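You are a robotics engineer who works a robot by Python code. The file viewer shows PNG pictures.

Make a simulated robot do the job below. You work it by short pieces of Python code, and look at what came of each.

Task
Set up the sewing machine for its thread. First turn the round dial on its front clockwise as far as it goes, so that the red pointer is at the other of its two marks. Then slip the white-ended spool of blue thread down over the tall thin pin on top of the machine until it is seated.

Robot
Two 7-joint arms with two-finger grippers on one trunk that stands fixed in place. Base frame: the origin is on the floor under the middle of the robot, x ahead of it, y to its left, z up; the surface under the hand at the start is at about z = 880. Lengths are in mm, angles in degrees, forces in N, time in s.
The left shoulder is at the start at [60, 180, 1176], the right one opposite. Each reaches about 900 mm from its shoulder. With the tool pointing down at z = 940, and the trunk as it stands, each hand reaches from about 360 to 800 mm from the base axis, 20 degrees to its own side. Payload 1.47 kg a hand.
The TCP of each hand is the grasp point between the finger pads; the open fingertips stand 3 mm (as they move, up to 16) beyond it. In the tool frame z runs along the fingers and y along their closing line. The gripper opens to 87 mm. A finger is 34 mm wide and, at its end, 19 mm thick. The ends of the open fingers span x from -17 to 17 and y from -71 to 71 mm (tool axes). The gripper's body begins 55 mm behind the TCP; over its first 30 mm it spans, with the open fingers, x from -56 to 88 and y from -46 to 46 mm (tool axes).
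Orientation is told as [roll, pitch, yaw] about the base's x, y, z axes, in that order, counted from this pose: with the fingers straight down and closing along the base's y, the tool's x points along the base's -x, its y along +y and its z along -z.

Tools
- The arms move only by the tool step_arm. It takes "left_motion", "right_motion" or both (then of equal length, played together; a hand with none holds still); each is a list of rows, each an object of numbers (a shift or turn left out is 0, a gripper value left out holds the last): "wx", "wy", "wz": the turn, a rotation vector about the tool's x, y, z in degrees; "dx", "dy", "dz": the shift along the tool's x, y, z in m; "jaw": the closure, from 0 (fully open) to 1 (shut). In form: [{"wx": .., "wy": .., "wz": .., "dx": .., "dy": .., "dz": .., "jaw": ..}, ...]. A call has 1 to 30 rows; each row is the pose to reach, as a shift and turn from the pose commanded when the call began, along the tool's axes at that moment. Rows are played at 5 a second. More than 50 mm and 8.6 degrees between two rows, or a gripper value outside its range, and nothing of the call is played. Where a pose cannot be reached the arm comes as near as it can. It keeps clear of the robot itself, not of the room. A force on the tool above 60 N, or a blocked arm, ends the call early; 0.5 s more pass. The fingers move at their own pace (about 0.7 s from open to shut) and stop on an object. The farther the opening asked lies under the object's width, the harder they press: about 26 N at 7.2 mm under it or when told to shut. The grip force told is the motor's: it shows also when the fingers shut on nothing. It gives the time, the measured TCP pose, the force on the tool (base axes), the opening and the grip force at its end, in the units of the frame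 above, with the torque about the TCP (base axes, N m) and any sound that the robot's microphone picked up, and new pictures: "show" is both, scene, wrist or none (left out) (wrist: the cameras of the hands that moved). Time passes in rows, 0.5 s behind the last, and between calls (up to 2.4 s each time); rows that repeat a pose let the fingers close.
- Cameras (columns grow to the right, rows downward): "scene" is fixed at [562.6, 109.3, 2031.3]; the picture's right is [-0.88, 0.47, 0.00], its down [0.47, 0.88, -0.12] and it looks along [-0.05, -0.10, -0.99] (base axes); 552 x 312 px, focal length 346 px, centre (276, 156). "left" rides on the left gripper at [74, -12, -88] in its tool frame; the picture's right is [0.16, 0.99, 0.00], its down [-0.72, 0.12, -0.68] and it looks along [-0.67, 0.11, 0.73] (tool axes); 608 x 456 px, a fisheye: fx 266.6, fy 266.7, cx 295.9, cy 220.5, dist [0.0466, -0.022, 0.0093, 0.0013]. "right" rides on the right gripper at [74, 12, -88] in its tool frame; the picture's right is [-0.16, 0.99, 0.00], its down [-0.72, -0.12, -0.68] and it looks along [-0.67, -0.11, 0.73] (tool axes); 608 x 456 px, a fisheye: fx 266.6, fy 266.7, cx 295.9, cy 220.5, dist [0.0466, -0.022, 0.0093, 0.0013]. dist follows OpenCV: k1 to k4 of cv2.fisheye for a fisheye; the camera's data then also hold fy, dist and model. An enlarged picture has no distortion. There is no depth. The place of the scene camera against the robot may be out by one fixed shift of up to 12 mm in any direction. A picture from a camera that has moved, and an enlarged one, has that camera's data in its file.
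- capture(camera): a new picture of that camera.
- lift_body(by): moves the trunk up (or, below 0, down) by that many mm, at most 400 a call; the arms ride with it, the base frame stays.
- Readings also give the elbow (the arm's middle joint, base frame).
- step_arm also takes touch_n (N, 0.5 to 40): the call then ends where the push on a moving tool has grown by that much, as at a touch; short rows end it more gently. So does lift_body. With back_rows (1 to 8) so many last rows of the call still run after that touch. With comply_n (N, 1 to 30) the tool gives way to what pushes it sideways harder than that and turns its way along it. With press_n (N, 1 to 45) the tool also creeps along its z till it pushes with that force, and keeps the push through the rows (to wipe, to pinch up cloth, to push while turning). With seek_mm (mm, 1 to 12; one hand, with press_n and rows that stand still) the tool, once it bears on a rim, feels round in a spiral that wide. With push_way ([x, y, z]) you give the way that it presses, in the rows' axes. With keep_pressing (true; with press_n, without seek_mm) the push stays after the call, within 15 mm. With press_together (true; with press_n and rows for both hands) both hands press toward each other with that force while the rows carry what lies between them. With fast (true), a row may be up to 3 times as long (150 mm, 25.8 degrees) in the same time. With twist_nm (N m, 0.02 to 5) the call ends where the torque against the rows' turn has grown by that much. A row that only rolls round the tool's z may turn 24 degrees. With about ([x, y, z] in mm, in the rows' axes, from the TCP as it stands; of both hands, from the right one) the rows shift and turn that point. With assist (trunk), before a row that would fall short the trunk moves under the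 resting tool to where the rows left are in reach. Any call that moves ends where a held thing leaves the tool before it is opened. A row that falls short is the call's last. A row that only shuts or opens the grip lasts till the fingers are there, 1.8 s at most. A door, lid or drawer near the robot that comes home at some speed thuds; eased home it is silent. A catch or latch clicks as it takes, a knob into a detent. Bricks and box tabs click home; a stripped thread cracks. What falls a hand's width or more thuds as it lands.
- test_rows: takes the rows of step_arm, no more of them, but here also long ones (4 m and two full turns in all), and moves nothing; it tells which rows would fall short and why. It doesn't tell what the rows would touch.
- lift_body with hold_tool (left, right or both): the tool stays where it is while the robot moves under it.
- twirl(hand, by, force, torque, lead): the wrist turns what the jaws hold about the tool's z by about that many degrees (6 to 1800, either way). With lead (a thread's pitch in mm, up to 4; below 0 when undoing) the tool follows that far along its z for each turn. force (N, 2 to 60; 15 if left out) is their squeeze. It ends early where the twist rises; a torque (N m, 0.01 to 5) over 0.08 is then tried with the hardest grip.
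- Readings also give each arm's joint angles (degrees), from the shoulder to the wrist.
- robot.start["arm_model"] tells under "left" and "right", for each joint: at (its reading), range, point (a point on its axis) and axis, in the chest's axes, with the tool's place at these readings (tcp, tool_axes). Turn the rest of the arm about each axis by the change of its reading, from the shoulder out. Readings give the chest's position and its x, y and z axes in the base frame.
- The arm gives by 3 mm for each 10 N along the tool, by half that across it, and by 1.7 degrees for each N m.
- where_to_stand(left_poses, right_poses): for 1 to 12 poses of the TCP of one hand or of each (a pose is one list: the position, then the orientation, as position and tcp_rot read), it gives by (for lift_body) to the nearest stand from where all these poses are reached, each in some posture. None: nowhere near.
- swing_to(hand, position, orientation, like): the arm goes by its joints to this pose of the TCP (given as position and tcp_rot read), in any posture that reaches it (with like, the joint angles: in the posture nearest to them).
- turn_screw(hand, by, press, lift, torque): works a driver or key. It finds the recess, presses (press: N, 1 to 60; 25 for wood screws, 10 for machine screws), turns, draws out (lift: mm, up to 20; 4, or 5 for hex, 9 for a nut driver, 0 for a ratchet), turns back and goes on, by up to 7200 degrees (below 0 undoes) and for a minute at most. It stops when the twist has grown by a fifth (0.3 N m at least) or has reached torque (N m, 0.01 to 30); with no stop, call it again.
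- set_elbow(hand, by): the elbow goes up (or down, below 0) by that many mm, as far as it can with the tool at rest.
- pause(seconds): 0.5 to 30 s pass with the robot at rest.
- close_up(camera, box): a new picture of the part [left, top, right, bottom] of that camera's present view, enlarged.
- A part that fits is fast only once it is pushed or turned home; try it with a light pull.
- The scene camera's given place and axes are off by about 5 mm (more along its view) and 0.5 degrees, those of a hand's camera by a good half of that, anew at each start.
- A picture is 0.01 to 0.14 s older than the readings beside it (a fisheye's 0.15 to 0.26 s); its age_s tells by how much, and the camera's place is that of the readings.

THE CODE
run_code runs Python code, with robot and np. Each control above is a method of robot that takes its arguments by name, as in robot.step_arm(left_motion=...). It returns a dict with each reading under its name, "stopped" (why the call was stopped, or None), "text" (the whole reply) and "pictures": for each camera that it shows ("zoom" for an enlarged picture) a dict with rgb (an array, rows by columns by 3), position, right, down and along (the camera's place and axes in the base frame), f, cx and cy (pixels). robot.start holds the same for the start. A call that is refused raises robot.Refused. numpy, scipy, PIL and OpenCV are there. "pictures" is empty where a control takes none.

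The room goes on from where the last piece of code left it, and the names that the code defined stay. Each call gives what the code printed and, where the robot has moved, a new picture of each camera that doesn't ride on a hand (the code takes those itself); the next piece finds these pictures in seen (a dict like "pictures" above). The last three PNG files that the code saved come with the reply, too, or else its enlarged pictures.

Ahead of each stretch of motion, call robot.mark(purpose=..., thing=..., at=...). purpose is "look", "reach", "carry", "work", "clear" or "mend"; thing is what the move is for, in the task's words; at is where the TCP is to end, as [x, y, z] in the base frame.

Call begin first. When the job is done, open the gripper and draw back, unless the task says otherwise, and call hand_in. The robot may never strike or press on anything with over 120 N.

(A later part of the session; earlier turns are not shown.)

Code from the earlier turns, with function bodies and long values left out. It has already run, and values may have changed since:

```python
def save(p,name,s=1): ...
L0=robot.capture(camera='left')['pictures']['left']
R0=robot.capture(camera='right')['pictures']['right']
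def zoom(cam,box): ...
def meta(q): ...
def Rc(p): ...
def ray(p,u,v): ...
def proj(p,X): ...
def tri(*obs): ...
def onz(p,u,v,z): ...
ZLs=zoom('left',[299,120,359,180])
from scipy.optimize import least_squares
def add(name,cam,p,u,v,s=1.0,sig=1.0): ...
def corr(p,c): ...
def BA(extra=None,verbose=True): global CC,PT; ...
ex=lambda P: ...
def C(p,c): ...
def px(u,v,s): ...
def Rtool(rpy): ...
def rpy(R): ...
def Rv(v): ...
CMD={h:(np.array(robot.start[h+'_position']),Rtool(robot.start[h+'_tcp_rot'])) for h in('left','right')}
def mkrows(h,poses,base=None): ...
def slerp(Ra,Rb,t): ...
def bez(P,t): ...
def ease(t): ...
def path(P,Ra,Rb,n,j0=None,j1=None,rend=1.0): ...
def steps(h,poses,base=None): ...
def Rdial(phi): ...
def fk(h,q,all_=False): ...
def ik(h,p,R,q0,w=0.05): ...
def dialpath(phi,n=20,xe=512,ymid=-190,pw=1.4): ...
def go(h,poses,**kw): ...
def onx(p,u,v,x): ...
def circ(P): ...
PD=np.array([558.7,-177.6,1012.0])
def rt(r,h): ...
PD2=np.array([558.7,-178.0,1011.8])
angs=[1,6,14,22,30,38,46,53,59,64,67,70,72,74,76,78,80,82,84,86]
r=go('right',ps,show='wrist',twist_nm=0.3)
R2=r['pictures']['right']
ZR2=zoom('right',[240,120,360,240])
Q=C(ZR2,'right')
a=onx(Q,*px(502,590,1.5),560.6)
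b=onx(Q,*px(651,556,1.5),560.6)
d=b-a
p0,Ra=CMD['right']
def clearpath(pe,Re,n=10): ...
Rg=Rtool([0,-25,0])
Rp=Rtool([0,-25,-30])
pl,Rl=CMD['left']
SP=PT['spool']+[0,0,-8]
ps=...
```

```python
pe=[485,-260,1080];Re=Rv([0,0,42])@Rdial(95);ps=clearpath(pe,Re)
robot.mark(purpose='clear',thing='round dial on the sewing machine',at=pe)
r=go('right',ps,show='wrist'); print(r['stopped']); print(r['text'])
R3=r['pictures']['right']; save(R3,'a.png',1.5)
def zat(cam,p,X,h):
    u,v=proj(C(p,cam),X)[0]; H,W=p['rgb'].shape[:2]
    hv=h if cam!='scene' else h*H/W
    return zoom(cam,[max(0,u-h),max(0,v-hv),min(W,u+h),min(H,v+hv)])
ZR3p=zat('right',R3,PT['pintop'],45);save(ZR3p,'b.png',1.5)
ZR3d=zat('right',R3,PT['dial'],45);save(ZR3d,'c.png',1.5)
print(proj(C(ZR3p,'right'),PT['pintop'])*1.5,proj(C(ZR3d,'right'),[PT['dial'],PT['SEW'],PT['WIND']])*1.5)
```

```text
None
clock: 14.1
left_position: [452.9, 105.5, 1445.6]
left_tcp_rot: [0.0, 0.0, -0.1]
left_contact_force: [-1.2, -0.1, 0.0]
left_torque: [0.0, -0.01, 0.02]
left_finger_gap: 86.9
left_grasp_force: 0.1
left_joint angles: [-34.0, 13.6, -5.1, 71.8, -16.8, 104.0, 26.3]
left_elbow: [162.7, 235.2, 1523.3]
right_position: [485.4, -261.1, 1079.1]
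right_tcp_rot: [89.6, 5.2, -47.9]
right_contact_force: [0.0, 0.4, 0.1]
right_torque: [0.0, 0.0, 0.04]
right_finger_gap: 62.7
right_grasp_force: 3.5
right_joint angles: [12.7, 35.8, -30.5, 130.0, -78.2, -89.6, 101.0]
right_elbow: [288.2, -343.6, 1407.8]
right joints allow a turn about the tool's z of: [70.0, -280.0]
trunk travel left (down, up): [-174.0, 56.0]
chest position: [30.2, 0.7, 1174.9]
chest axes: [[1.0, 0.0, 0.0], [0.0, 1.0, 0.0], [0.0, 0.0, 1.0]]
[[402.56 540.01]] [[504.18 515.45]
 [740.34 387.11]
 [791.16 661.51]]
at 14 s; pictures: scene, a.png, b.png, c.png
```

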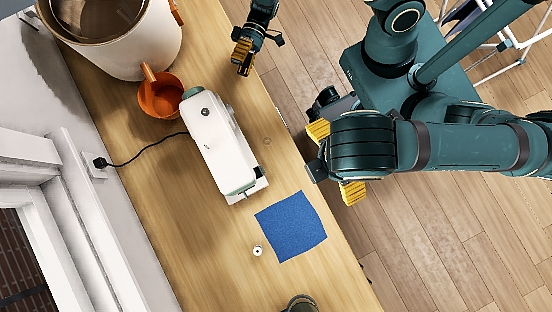

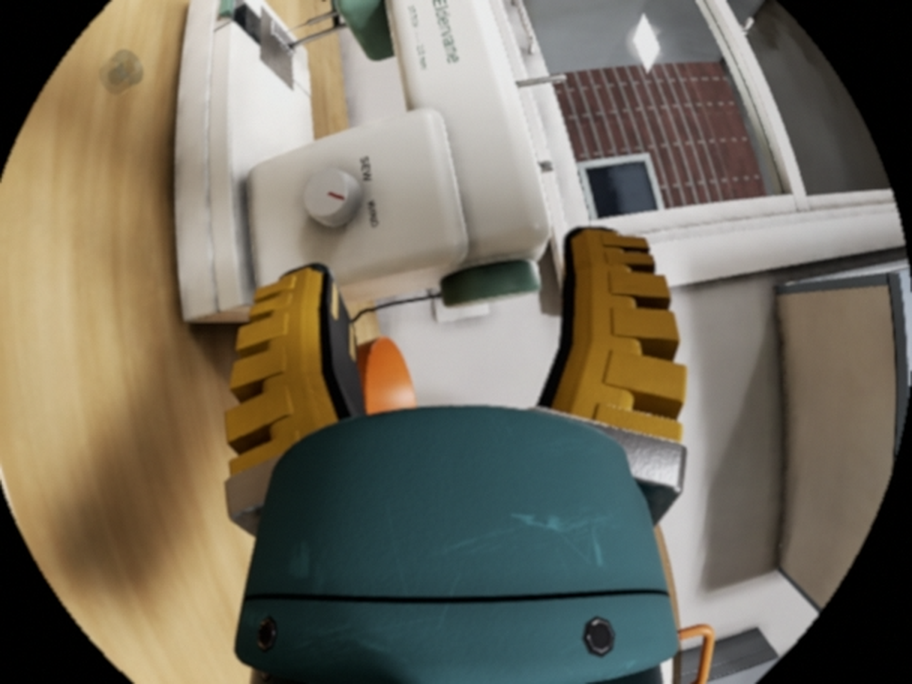

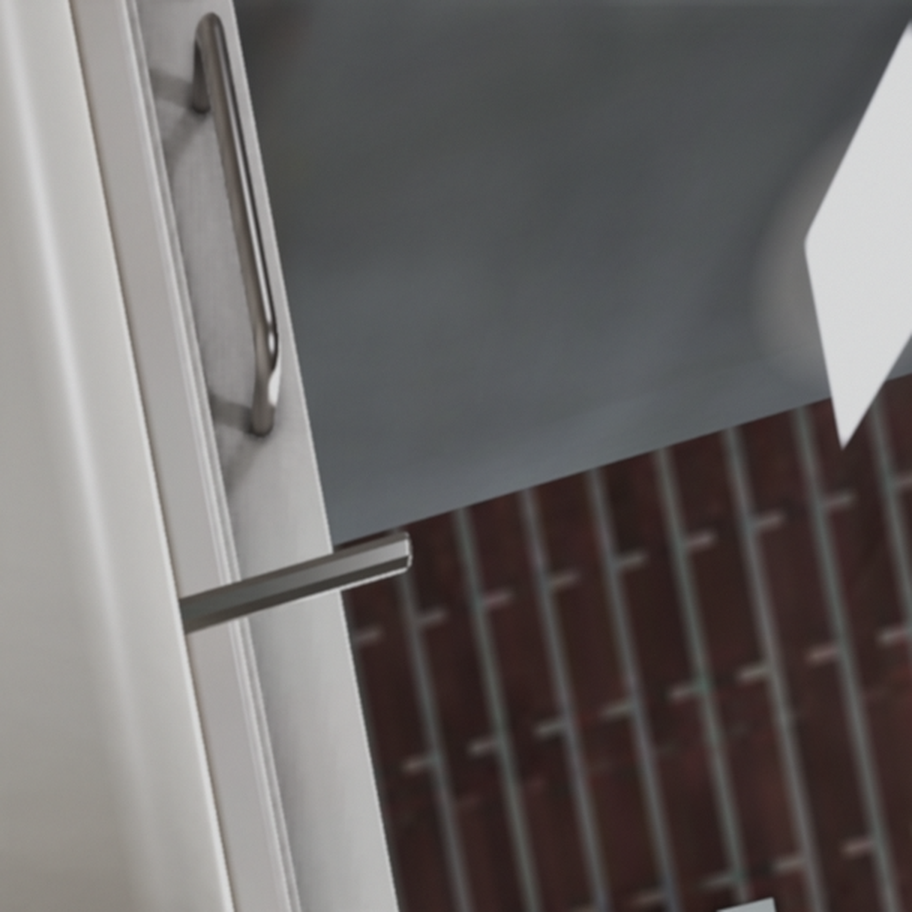

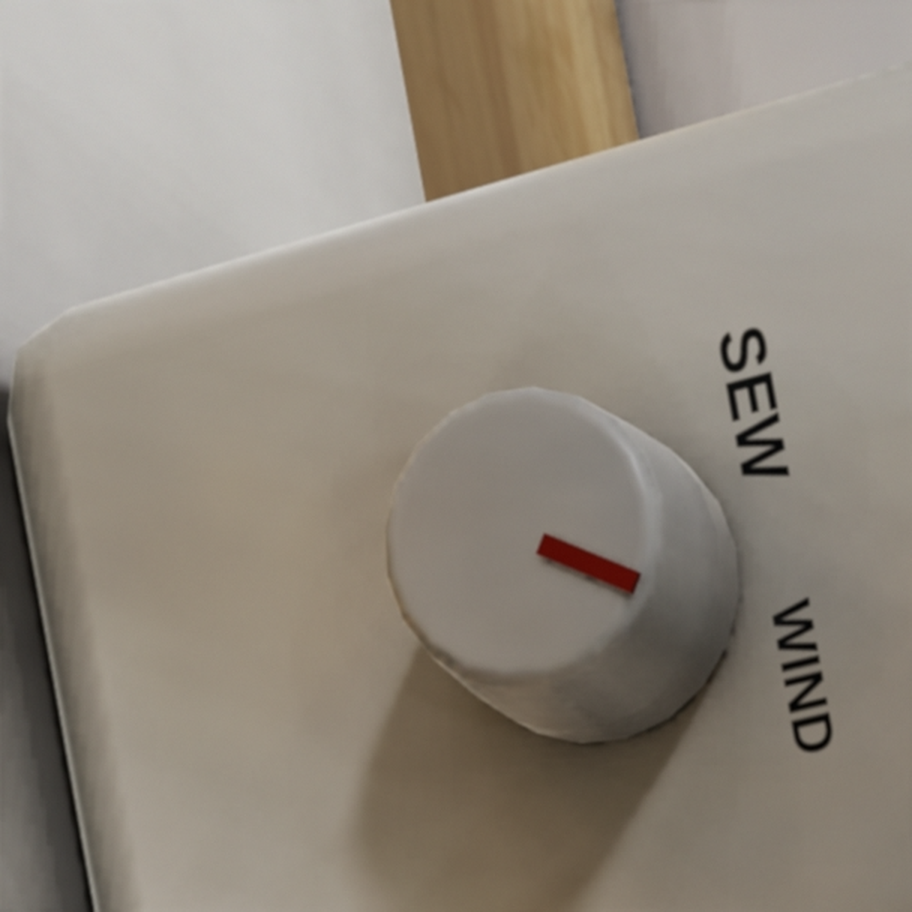

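```python
add('SEW','right',ZR3d,754,404,1.5,2);add('WIND','right',ZR3d,803,677,1.5,2);add('pintop','right',ZR3p,409,550,1.5,1.5)
BA(ex)
Q=C(ZR3d,'right');d=onx(Q,*px(637,584,1.5),560.6)-onx(Q,*px(541,544,1.5),560.6);print('pointer',np.degrees(np.arctan2(d[1],d[2])))
CMD['left']=(np.array([452.6,105.2,1445.9]),Rtool([0,0,-0.1]))
pl,Rl=CMD['left']; SP=PT['spool']+[0,0,-8]; Rg=Rtool([0,-25,0])
ps=path([pl,[540,180,1290],SP+[-55,0,160],SP+[-20,0,55]],Rl,Rg,17,0,.35)
print(steps('left',ps))
robot.mark(purpose='reach',thing='spool of blue thread',at=[float(round(v)) for v in SP])
r=go('left',ps,show='wrist'); print(r['stopped']); print(rt(r,'left'))
L2=r['pictures']['left']; save(L2,'a.png',1.5)
ZL2=zat('left',L2,PT['spool']+[0,0,-18],55);save(ZL2,'b.png',1.5)
print(proj(C(ZL2,'left'),PT['spool'])*1.5,proj(C(L2,'left'),PT['cloth'])*1.5)
```

```text
cost 5.393354549130334 88
scene [-1.67  1.9   4.9  -0.21 -0.1  -0.19] [4.05 3.66 4.03 0.22 0.23 0.23]
left [ 0.36  1.72  1.32 -0.44  0.13 -0.15] [1.62 1.55 1.82 0.17 0.17 0.16]
right [-2.12  0.67  0.55  0.15 -0.14  0.08] [0.8  0.94 1.82 0.15 0.13 0.16]
SEW [ 579.35 -164.88 1031.06] [0.66 0.79 0.6 ]
WIND [ 579.25 -193.27 1031.14] [0.66 0.68 0.58]
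cloth [657.67 309.37 881.95] [2.25 2.36 3.35]
dial [ 562.56 -179.16 1010.94] [0.78 0.75 0.69]
pinbase [ 664.92  -80.34 1129.09] [0.75 0.93 1.22]
pintop [ 664.94  -80.34 1179.23] [0.72 0.91 1.02]
ptr_in [ 561.58 -177.41 1013.12] [0.76 0.74 0.68]
ptr_out [ 561.75 -171.37 1021.58] [0.75 0.76 0.68]
spool [698.07 236.16 921.77] [2.13 1.96 3.04]
wtop [ 629.66 -169.79 1142.52] [0.76 0.79 1.08]
pointer -34.392002467167195
[42.57  1.95]
None
clock: 17.9
left_position: [676.9, 236.8, 967.3]
left_tcp_rot: [-0.1, -25.1, 0.0]
left_contact_force: [-1.5, -0.5, -0.5]
left_torque: [0.01, 0.0, 0.04]
left_finger_gap: 58.4
left_grasp_force: 3.5
left_joint angles: [-2.9, 48.2, -14.4, 92.2, -22.1, 14.3, 11.5]
left_elbow: [358.4, 249.4, 1381.1]
left joints allow a turn about the tool's z of: [220.0, -230.0]
[[438.85 673.58]] [[643.23 117.79]]
at 18 s; pictures: scene, a.png, b.png
```

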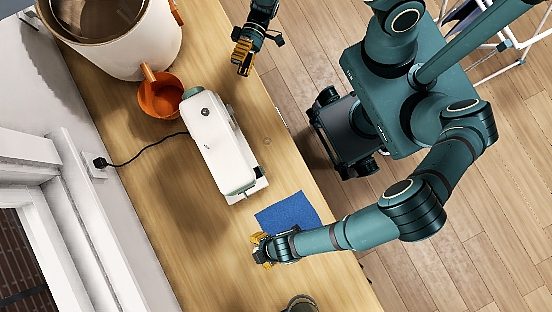

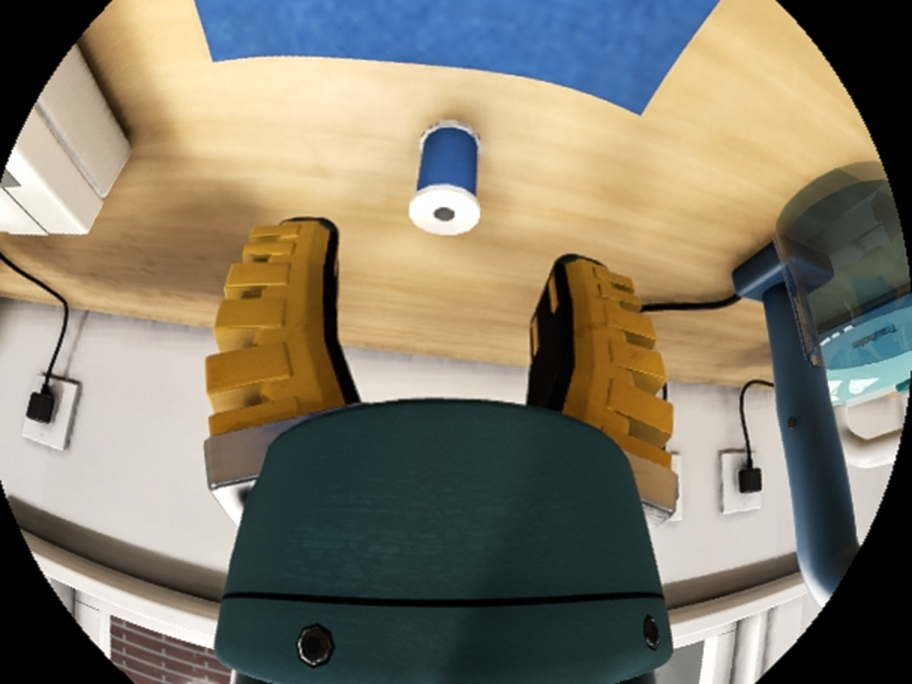

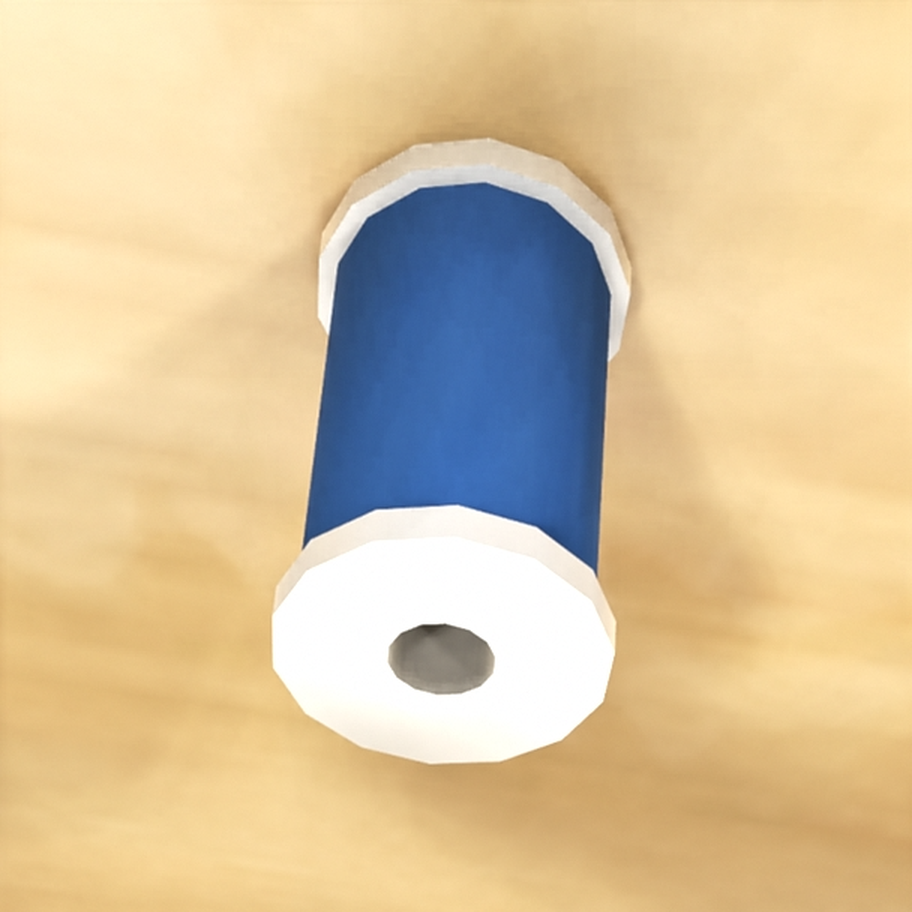

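```python
add('spool','left',ZL2,441.5,659.5,1.5,2);add('cloth','left',L2,641,115,1.5,1)
BA(ex)
Q=C(ZL2,'left');zt=PT['spool'][2]
top=[(272,617),(303,574),(369,543),(452,538),(533,556),(593,600),(615,650),(605,700),(561,741),(499,762),(431,764),(363,749),(305,714),(273,669)]
print(circ([onz(Q,*px(u,v,1.5),zt)[:2] for u,v in top]))
bot=[(318,261),(323,233),(356,177),(416,143),(489,138),(561,161),(611,207),(631,266)][1:]
for z in(878,880,882,884): print(z,circ([onz(Q,*px(u,v,1.5),z)[:2] for u,v in bot])[:2])
print('hole',np.linalg.norm(onz(Q,*px(388,656,1.5),zt)-onz(Q,*px(495,657,1.5),zt)))
print('pin dia',36/1.5/ZR3p['f']*((PT['pintop']-ZR3p['position'])@ZR3p['along'])*np.cos(np.radians(36)))
```

```text
cost 6.030428919237941 92
scene [-1.36  1.93  4.06 -0.21 -0.13 -0.13] [3.92 3.57 3.06 0.2  0.23 0.19]
left [ 0.54  2.29  1.32 -0.39  0.09 -0.15] [1.24 1.32 1.25 0.08 0.06 0.16]
right [-1.97  0.83  1.23  0.17 -0.18  0.06] [0.71 0.89 1.52 0.14 0.11 0.13]
SEW [ 579.39 -165.2  1031.13] [0.65 0.63 0.54]
WIND [ 579.28 -193.55 1031.22] [0.65 0.55 0.52]
cloth [658.53 309.74 879.85] [1.67 1.59 2.33]
dial [ 562.58 -179.43 1011.09] [0.76 0.62 0.62]
pinbase [ 665.12  -80.65 1128.87] [0.68 0.81 1.13]
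pintop [ 665.13  -80.64 1178.91] [0.65 0.78 0.84]
ptr_in [ 561.6  -177.7  1013.27] [0.74 0.61 0.62]
ptr_out [ 561.78 -171.66 1021.7 ] [0.73 0.63 0.62]
spool [698.96 236.4  920.13] [1.44 1.18 1.56]
wtop [ 629.75 -170.06 1142.54] [0.72 0.7  1.  ]
(array([699.11, 236.5 ]), np.float64(14.12144628190835), array([-0.05, -0.03, -0.04, -0.1 ,  0.2 ,  0.1 , -0.09, -0.07, -0.04,
       -0.01, -0.02,  0.12,  0.04, -0.01]))
878 (array([699.3 , 236.44]), np.float64(13.954993595334608))
880 (array([697.54, 236.29]), np.float64(13.757161193083117))
882 (array([695.78, 236.13]), np.float64(13.559328790752955))
884 (array([694.01, 235.97]), np.float64(13.361496388466959))
hole 8.679127912908323
pin dia 5.294137909650154
at 18 s; pictures: none, as the robot has not moved
```

```python
CMD['left']=(np.array([677.2,236.6,967.6]),Rtool([-0.05,-25.05,0]))
pl,Rl=CMD['left']; SP=np.array([699.5,236.4,911.5])
ps=path([pl,SP+[-6,0,25],SP],Rl,Rg,5,.35,.5)+[(SP,Rg,.66),(SP,Rg,.9)]
r=go('left',ps,show='wrist'); print(r['stopped']); print(rt(r,'left'))
L3=r['pictures']['left']; save(L3,'a.png',1.5); r3=r
ZL3=zat('left',L3,PT['spool']+[0,0,-20],75);save(ZL3,'b.png',1.5)
print(proj(C(ZL3,'left'),PT['spool'])*1.5)
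```

```text
None
clock: 20.4
left_position: [701.0, 237.5, 912.5]
left_tcp_rot: [0.2, -25.0, 0.1]
left_contact_force: [-1.3, -0.3, 2.9]
left_mean force: [-0.32, 0.36, 1.83]
left_torque: [-0.05, 0.03, 0.0]
left_finger_gap: 19.7
left_grasp_force: 26.3
left_joint angles: [-0.6, 57.0, -14.0, 84.5, -21.6, 12.8, 11.3]
left_elbow: [382.9, 243.0, 1328.7]
left joints allow a turn about the tool's z of: [220.0, -230.0]
[[441.86 714.59]]
at 20 s; pictures: scene, a.png, b.png
```

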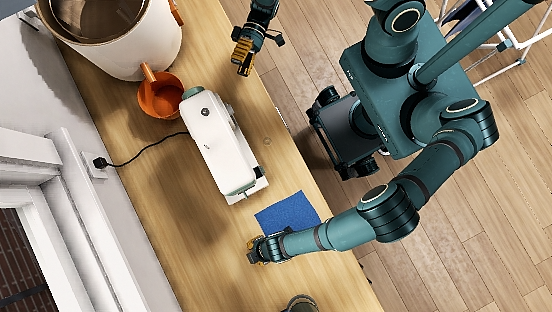

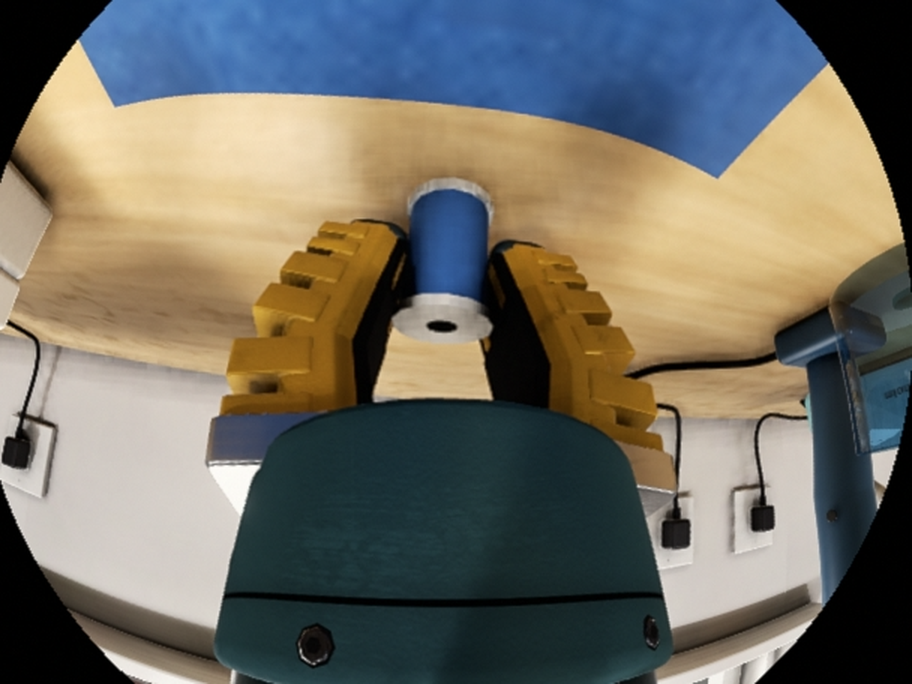

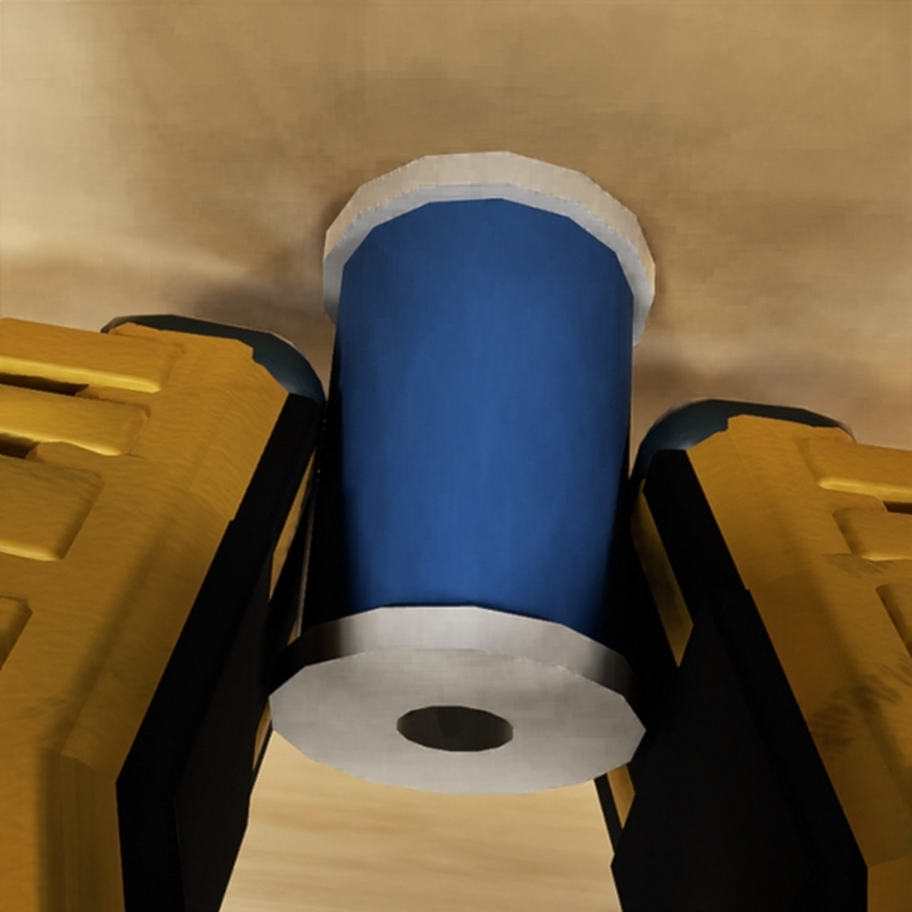

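```python
CMD['left']=(np.array([700.7,237.2,912.0]),Rtool([0.1,-25,0.05]))
pl,Rl=CMD['left']; Rp=Rtool([0,-25,-30])
off=Rv([0,0,-30])@np.array([1.2,.3,34.3])
PH=PT['pintop']+off+[0,0,15]
ps=path([pl,[700,240,1150],[685,230,1290],[668,-20,1262],PH],Rl,Rp,20)
print(steps('left',ps)); print(np.array([p for p,_,_ in ps]).round())
t=robot.test_rows(left_motion=mkrows('left',ps))['text'];print(t)
assert 'every row' in t and all(p[2]>1185 for p,_,_ in ps if p[1]<165)
robot.mark(purpose='carry',thing='spool of blue thread',at=[666,-81,1163])
r=go('left',ps,show='wrist'); print(r['stopped']); print(rt(r,'left')); r4=r
L4=robot.capture(camera='left')['pictures']['left']; save(L4,'a.png',1.5)
ZL4=zat('left',L4,PT['pintop']+[0,0,25],85);save(ZL4,'b.png',1.5)
ZR4=zat('right',R3,PT['pintop']+[0,0,15],45);save(ZR4,'c.png',1.5)
print(proj(C(ZL4,'left'),PT['pintop'])*1.5,proj(C(ZR4,'right'),PT['pintop'])*1.5)
```

```text
[38.01  1.99]
[[ 701.  237.  925.]
 [ 701.  237.  943.]
 [ 700.  237.  965.]
 [ 700.  237.  991.]
 [ 699.  236. 1021.]
 [ 698.  233. 1053.]
 [ 697.  228. 1088.]
 [ 695.  220. 1123.]
 [ 692.  206. 1158.]
 [ 689.  186. 1190.]
 [ 685.  158. 1216.]
 [ 682.  126. 1234.]
 [ 678.   91. 1245.]
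 [ 675.   57. 1250.]
 [ 673.   25. 1251.]
 [ 670.   -5. 1248.]
 [ 669.  -31. 1244.]
 [ 668.  -52. 1239.]
 [ 667.  -69. 1234.]
 [ 666.  -81. 1228.]]
every row is in reach
None
clock: 24.9
left_position: [665.5, -81.7, 1227.7]
left_tcp_rot: [0.0, -24.9, -29.7]
left_contact_force: [-0.1, -0.3, 0.6]
left_torque: [0.02, 0.04, 0.0]
left_finger_gap: 19.7
left_grasp_force: 25.9
left_joint angles: [-26.0, 44.7, 3.8, 68.0, -23.5, 53.5, 6.7]
left_elbow: [313.9, 142.6, 1436.6]
left joints allow a turn about the tool's z of: [190.0, -200.0]
[[465.93 307.25]] [[307.8  573.71]]
at 25 s; pictures: scene, a.png, b.png, c.png
```

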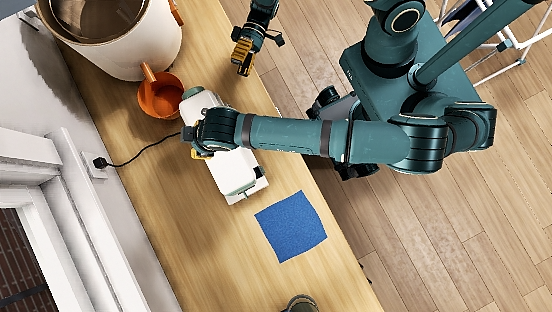

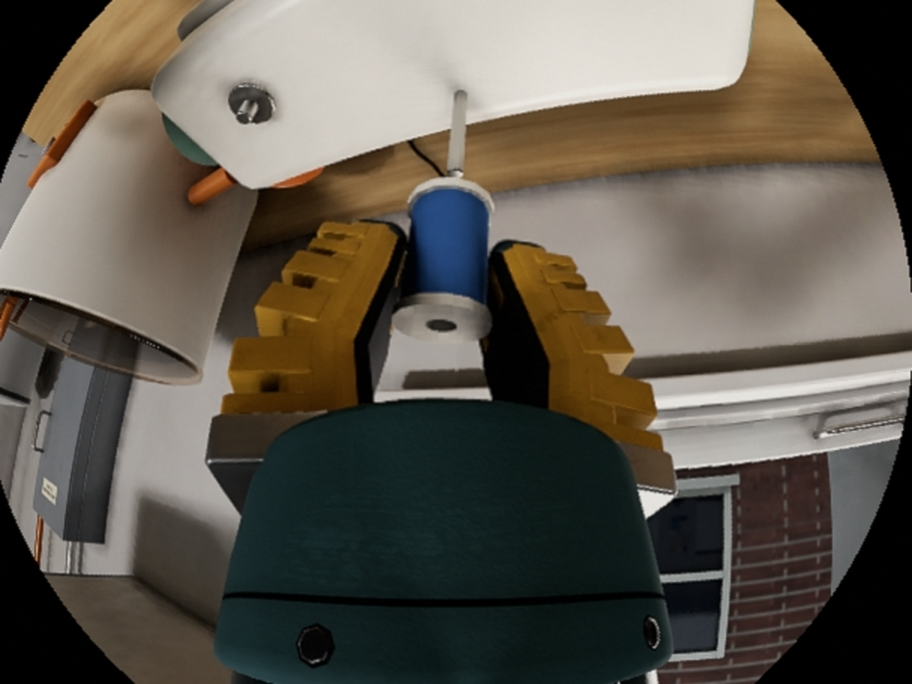

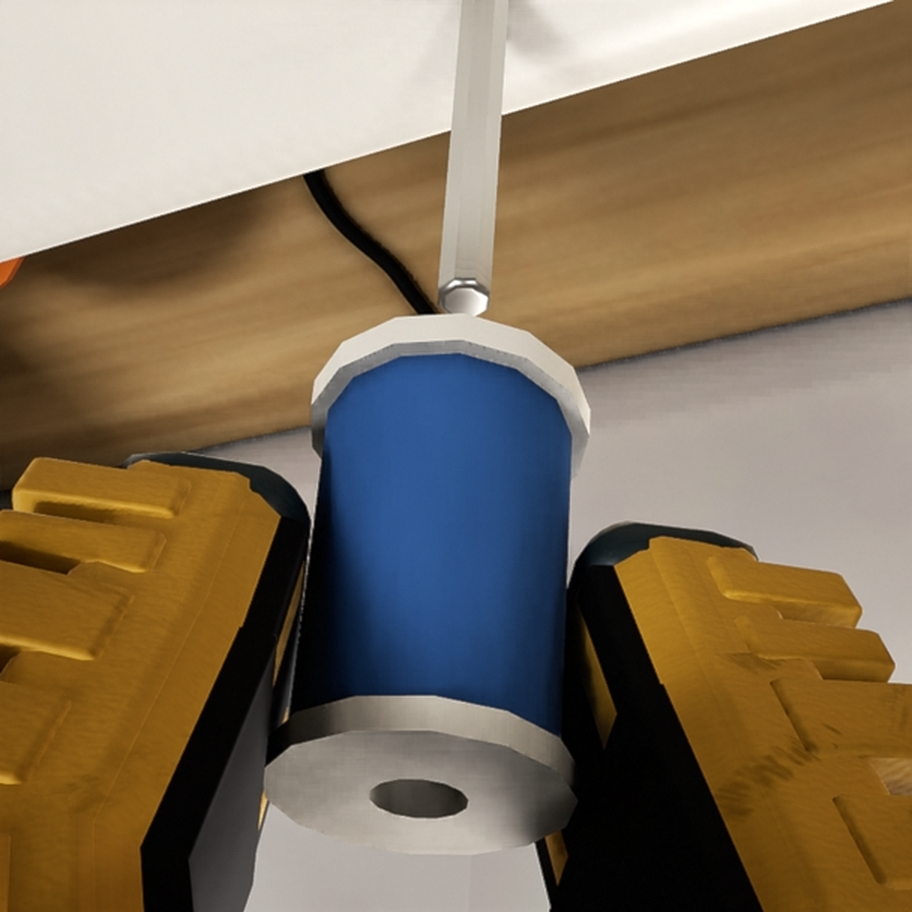

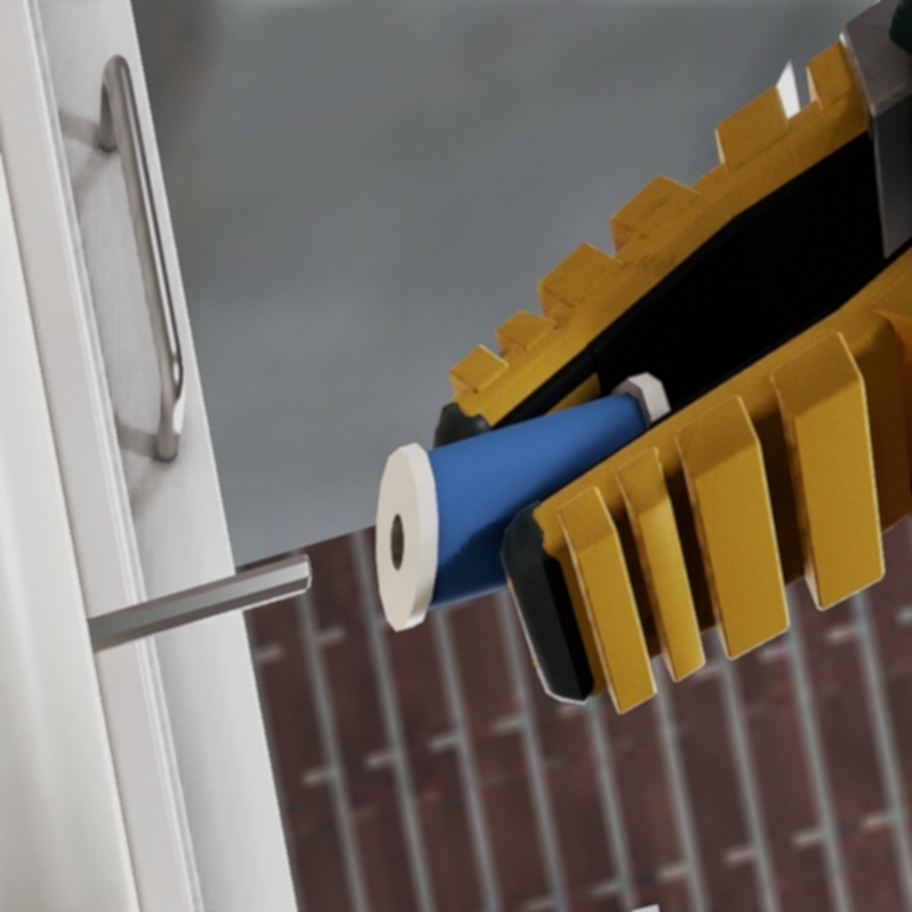

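```python
QL=C(ZL4,'left');QR=C(ZR4,'right')
pin,e=tri((QL,*px(464,301,1.5)),(QR,*px(310,572.5,1.5)));print('pin',pin,e)
def shiftto(Q,uv,X):
    o,d=ray(Q,*uv); w=(X-o)-d*((X-o)@d); q=dict(Q); q['position']=o+w; return q
QL=shiftto(QL,px(464,301,1.5),pin);QR=shiftto(QR,px(310,572.5,1.5),pin)
print('pin axis check L',(proj(QL,[pin-[0,0,k] for k in(20,30,40)])+.5)*1.5-.5,'R',(proj(QR,[pin-[0,0,k] for k in(20,30,37)])+.5)*1.5-.5)
brim=[(314,382),(343,342),(396,317),(461,313),(526,331),(575,367),(591,414)]
trim=[(265,774),(298,745),(360,730),(435,731),(507,746),(560,773),(577,802),(533,842),(480,854),(365,848),(310,831)]
def resid(x):
    B=x[:3];a=np.array([x[3],x[4],1]);a/=np.linalg.norm(a);T=B+x[5]*a;o=[]
    for pts,c in((brim,B),(trim,T)):
        for u,v in pts:
            O,d=ray(QL,*px(u,v,1.5));X=O+d*((c-O)@a)/(d@a);o.append((np.linalg.norm(X-c)-x[6])/.2)
    o+=list((proj(QL,T)[0]-px(419,798.5,1.5))/1);o+=list((proj(QR,B)[0]-px(397.5,540.5,1.5))/.7)
    for u,v in((428,452),(622,392),(430,610),(505,587)):
        O,d=ray(QR,*px(u,v,1.5));n=np.cross(d,a);n/=np.linalg.norm(n);o.append((abs((B-O)@n)-x[7])/.2)
    o+=[(x[5]-42)/.7,(x[6]-14.05)/.2]
    return np.array(o)
s=least_squares(resid,np.r_[pin+[0,0,15],0,0,42,14,12.3]);print(s.x,s.cost,np.degrees(s.x[3:5]));B=s.x[:3];ax=np.r_[s.x[3:5],1];ax/=np.linalg.norm(ax)
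print('bottom - pin',B-pin,'top - pin',B+42*ax-pin)
```

```text
pin [ 664.36  -80.75 1178.96] [0.2, 0.2]
pin axis check L [[474.18 161.85]
 [478.86  97.82]
 [483.3   37.1 ]] R [[201.88 604.77]
 [148.82 620.6 ]
 [112.07 631.57]]
[ 663.1   -80.78 1194.78   -0.     -0.     41.46   13.62   11.91] 9.49693122525466 [-0.27 -0.18]
bottom - pin [-1.26 -0.03 15.82] top - pin [-1.46 -0.16 57.81]
at 25 s; pictures: none, as the robot has not moved
```

```python
pl,Rl=CMD['left']
ps=[(pl+[1.3,0.1,-d],Rl,None) for d in(5,10,14,17,21,26,31,36,41,46,51,56,60,63,65,66.5,68,69)]
r=go('left',ps,show='wrist',touch_n=4); print(r['stopped']); print(rt(r,'left')); r5=r
L5=robot.capture(camera='left')['pictures']['left']; save(L5,'a.png',1.5)
ZL5=zat('left',L5,np.array(r['left_position'])+[0,0,-15],85);save(ZL5,'b.png',1.5)
ZR5=zat('right',R3,PT['pintop']+[0,0,-10],45);save(ZR5,'c.png',1.5)
```

```text
stopped in row 18 (left hand): the force on the tool changed by as much as was asked; the commanded pose now lies on the row's line, as far along as the tool got
clock: 29.1
left_position: [667.5, -79.9, 1162.5]
left_tcp_rot: [0.0, -24.9, -30.0]
left_contact_force: [0.3, 0.3, 1.2]
left_torque: [0.0, 0.0, 0.01]
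left_finger_gap: 19.7
left_grasp_force: 25.6
left_joint angles: [-24.5, 46.9, 2.5, 74.8, -24.7, 44.2, 7.8]
left_elbow: [321.2, 141.7, 1423.5]
left joints allow a turn about the tool's z of: [200.0, -210.0]
stopped in row 18 (left hand): the force on the tool changed by as much as was asked; the commanded pose now lies on the row's line, as far along as the tool got
at 29 s; pictures: scene, a.png, b.png, c.png
```

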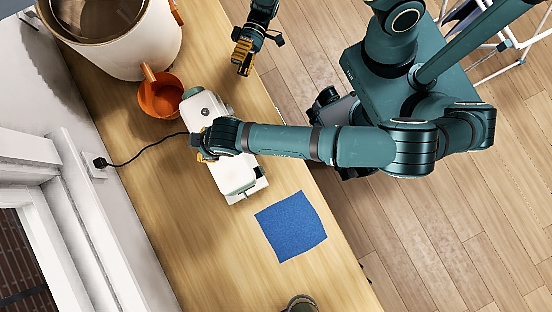

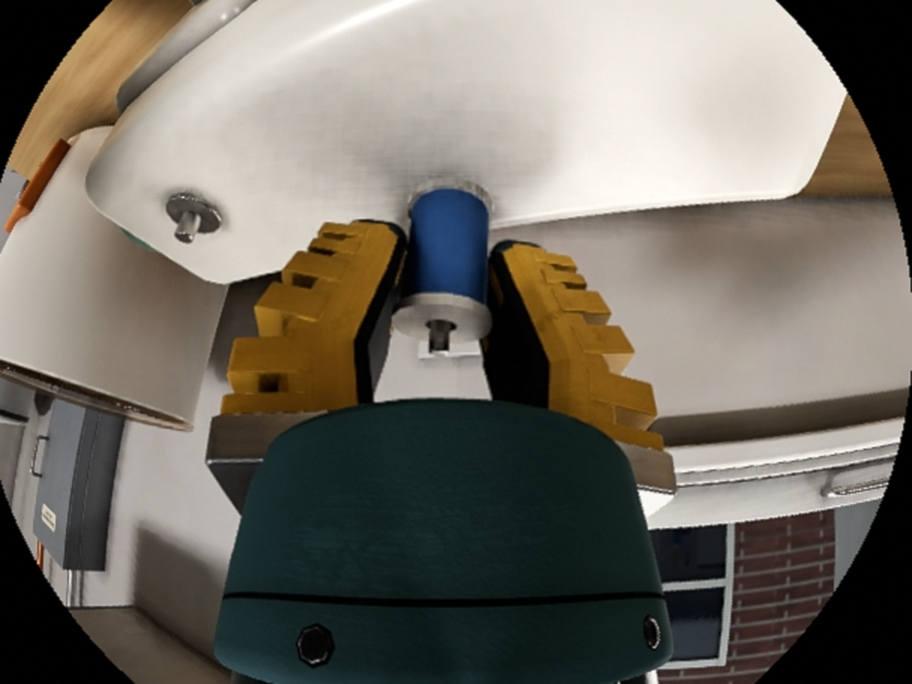

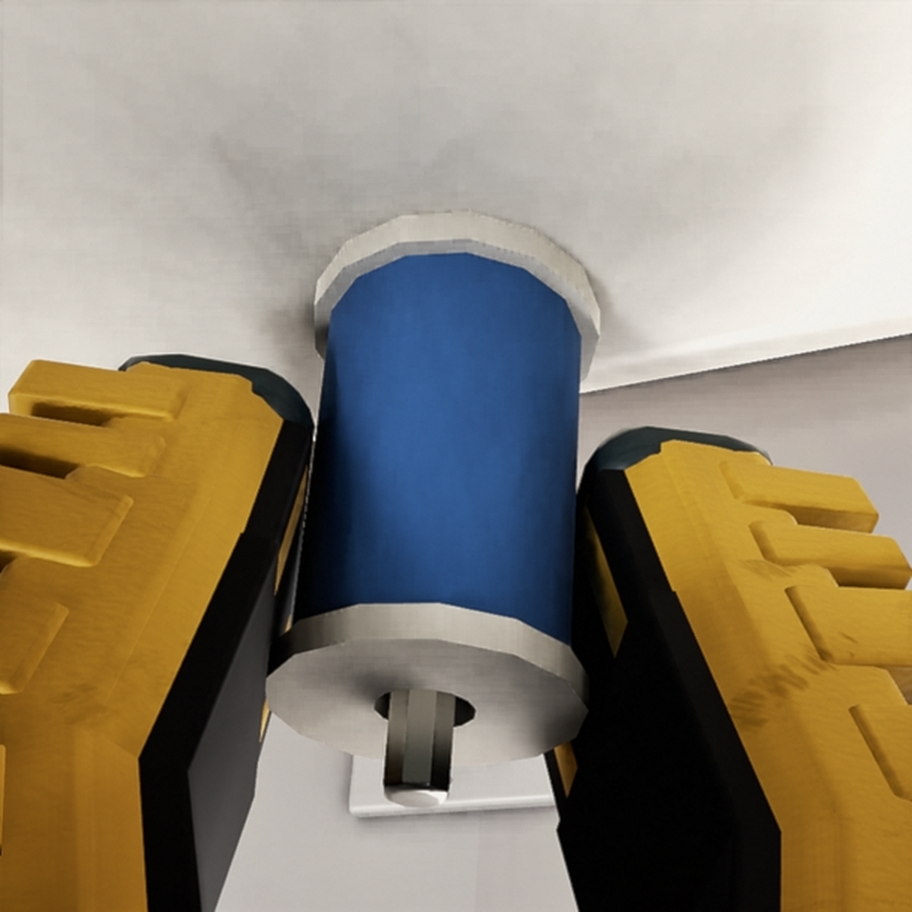

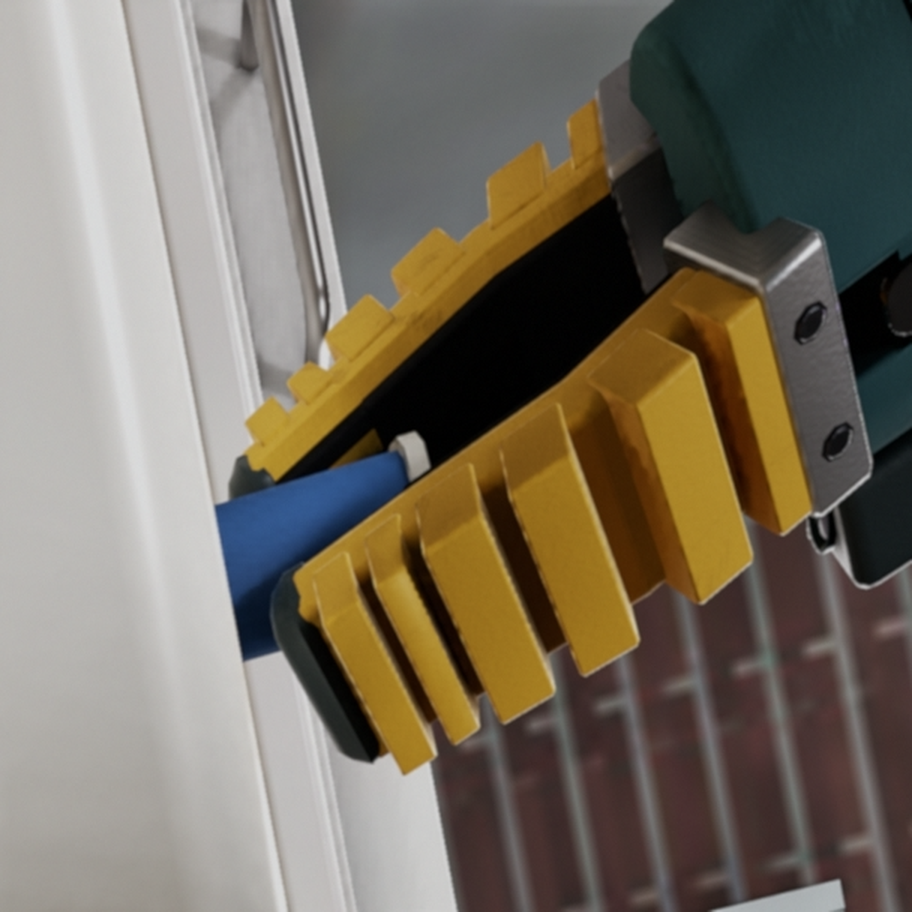

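```python
pl,Rl=CMD['left']; pe=np.array([590,-20,1290.])
ps=[(pl,Rl,.5)]+path([pl,pl+[-15,9,70],pe],Rl,Rl,7,.5,0)
print(steps('left',ps))
robot.mark(purpose='clear',thing='spool of blue thread',at=pe.tolist())
r=go('left',ps,show='wrist'); print(r['stopped']); print(rt(r,'left'))
L6=robot.capture(camera='left')['pictures']['left']
ZL6=zat('left',L6,PT['pinbase']+[0,0,25],50);save(ZL6,'a.png',1.5)
ZR6=zat('right',R3,PT['dial'],45);save(ZR6,'b.png',1.5)
save(zoom('scene',[150,70,290,220]),'c.png',2)
print(proj(C(ZL6,'left'),[pin,pin-[0,0,8],pin-[0,0,50]])*1.5)
```

```text
[30.91  0.  ]
None
clock: 31.5
left_position: [590.3, -20.2, 1288.7]
left_tcp_rot: [0.1, -25.3, -30.2]
left_contact_force: [-0.2, -0.2, 0.0]
left_torque: [-0.01, -0.04, 0.02]
left_finger_gap: 87.2
left_grasp_force: 0.0
left_joint angles: [-25.4, 26.6, 4.2, 85.7, -22.4, 53.5, 6.1]
left_elbow: [234.0, 204.1, 1493.9]
left joints allow a turn about the tool's z of: [200.0, -220.0]
[[451.58 663.3 ]
 [458.3  610.01]
 [491.04 350.22]]
at 32 s; pictures: scene, a.png, b.png, c.png
```

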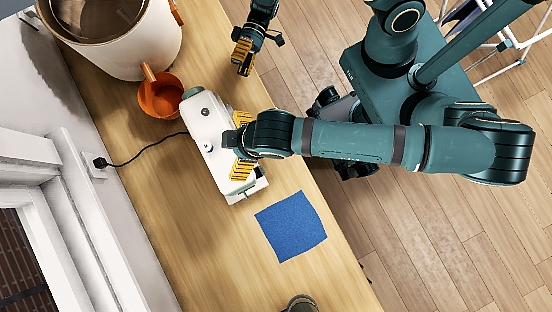

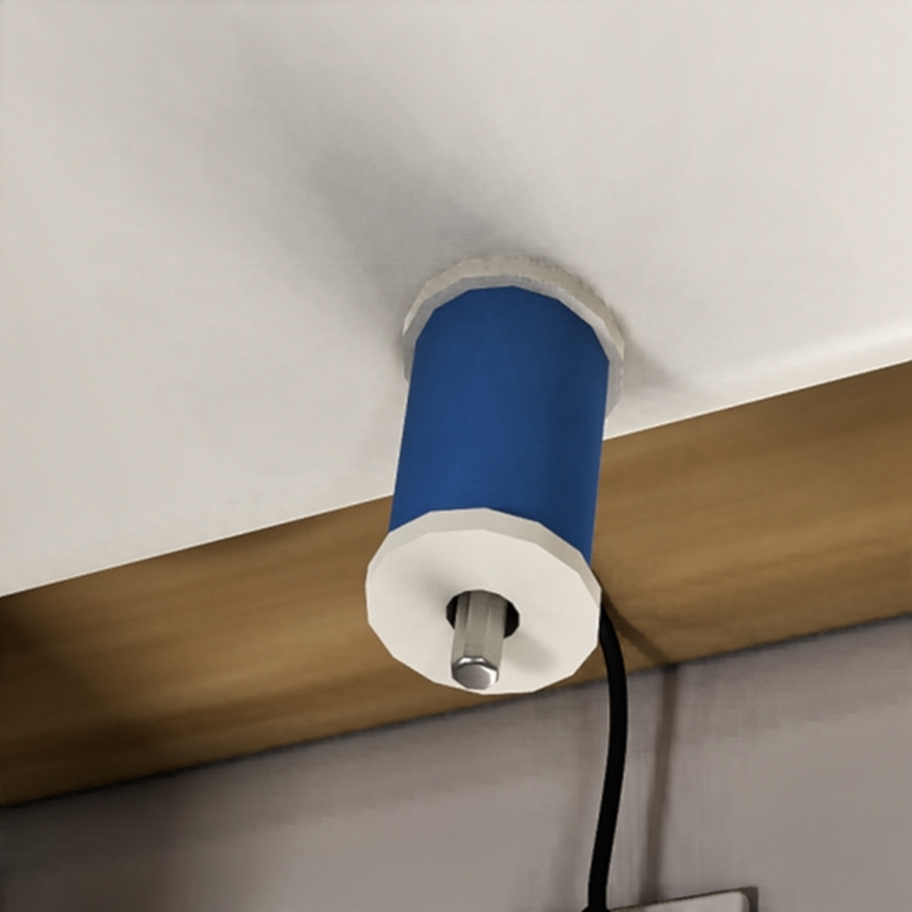

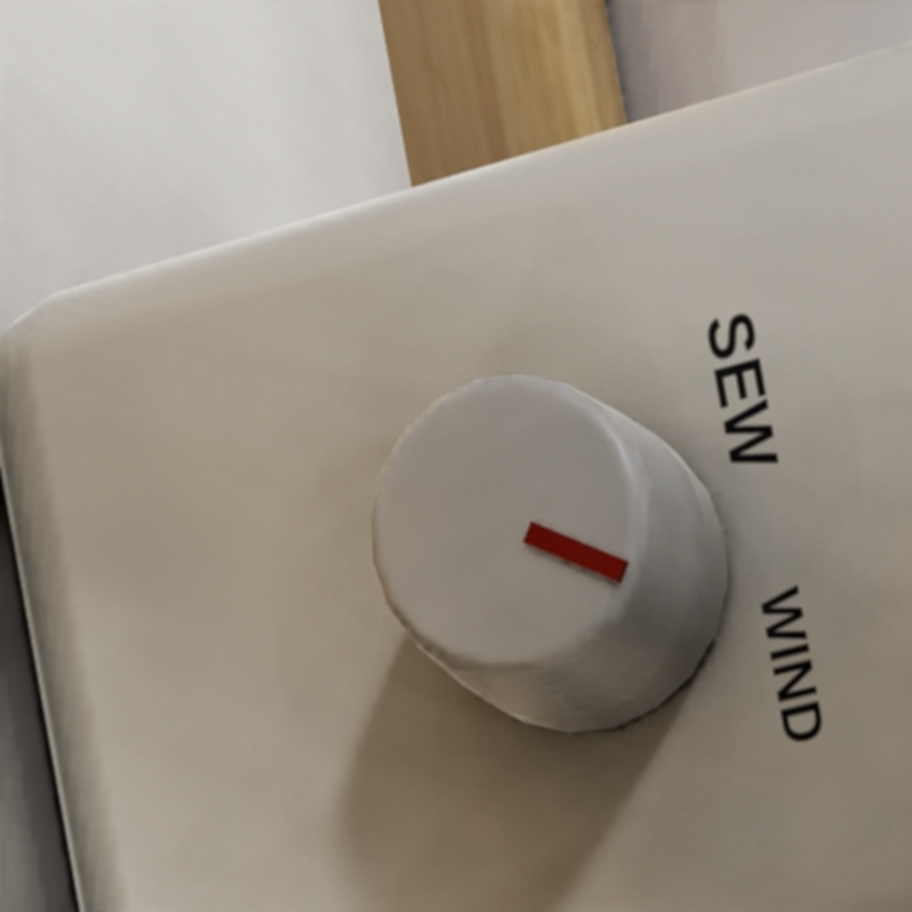

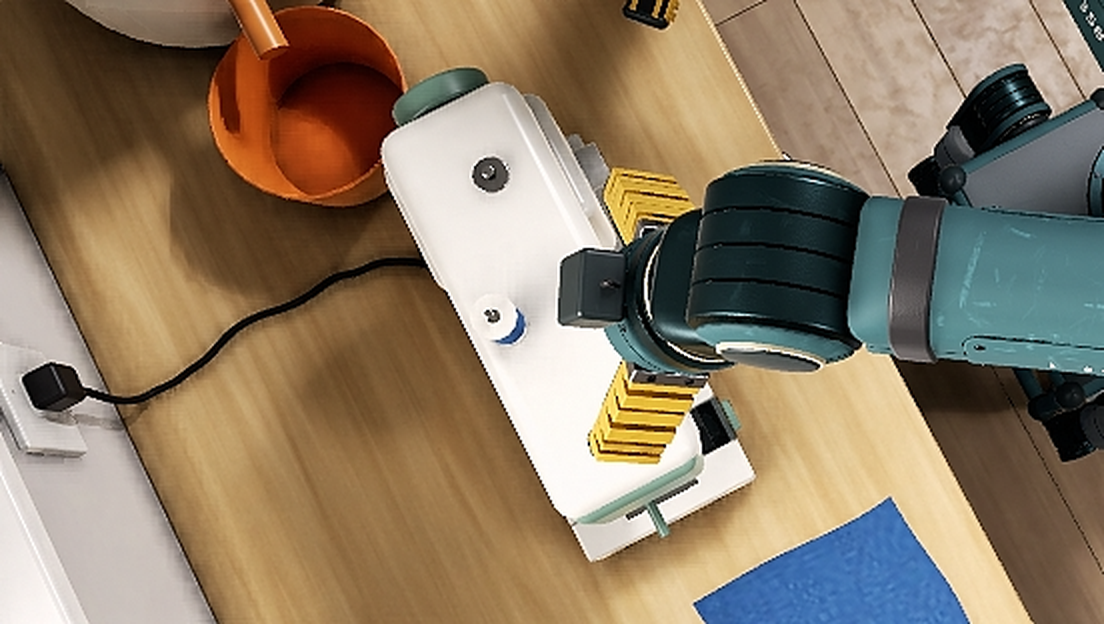

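Request:
hand_in()

```text
Handed in.
```

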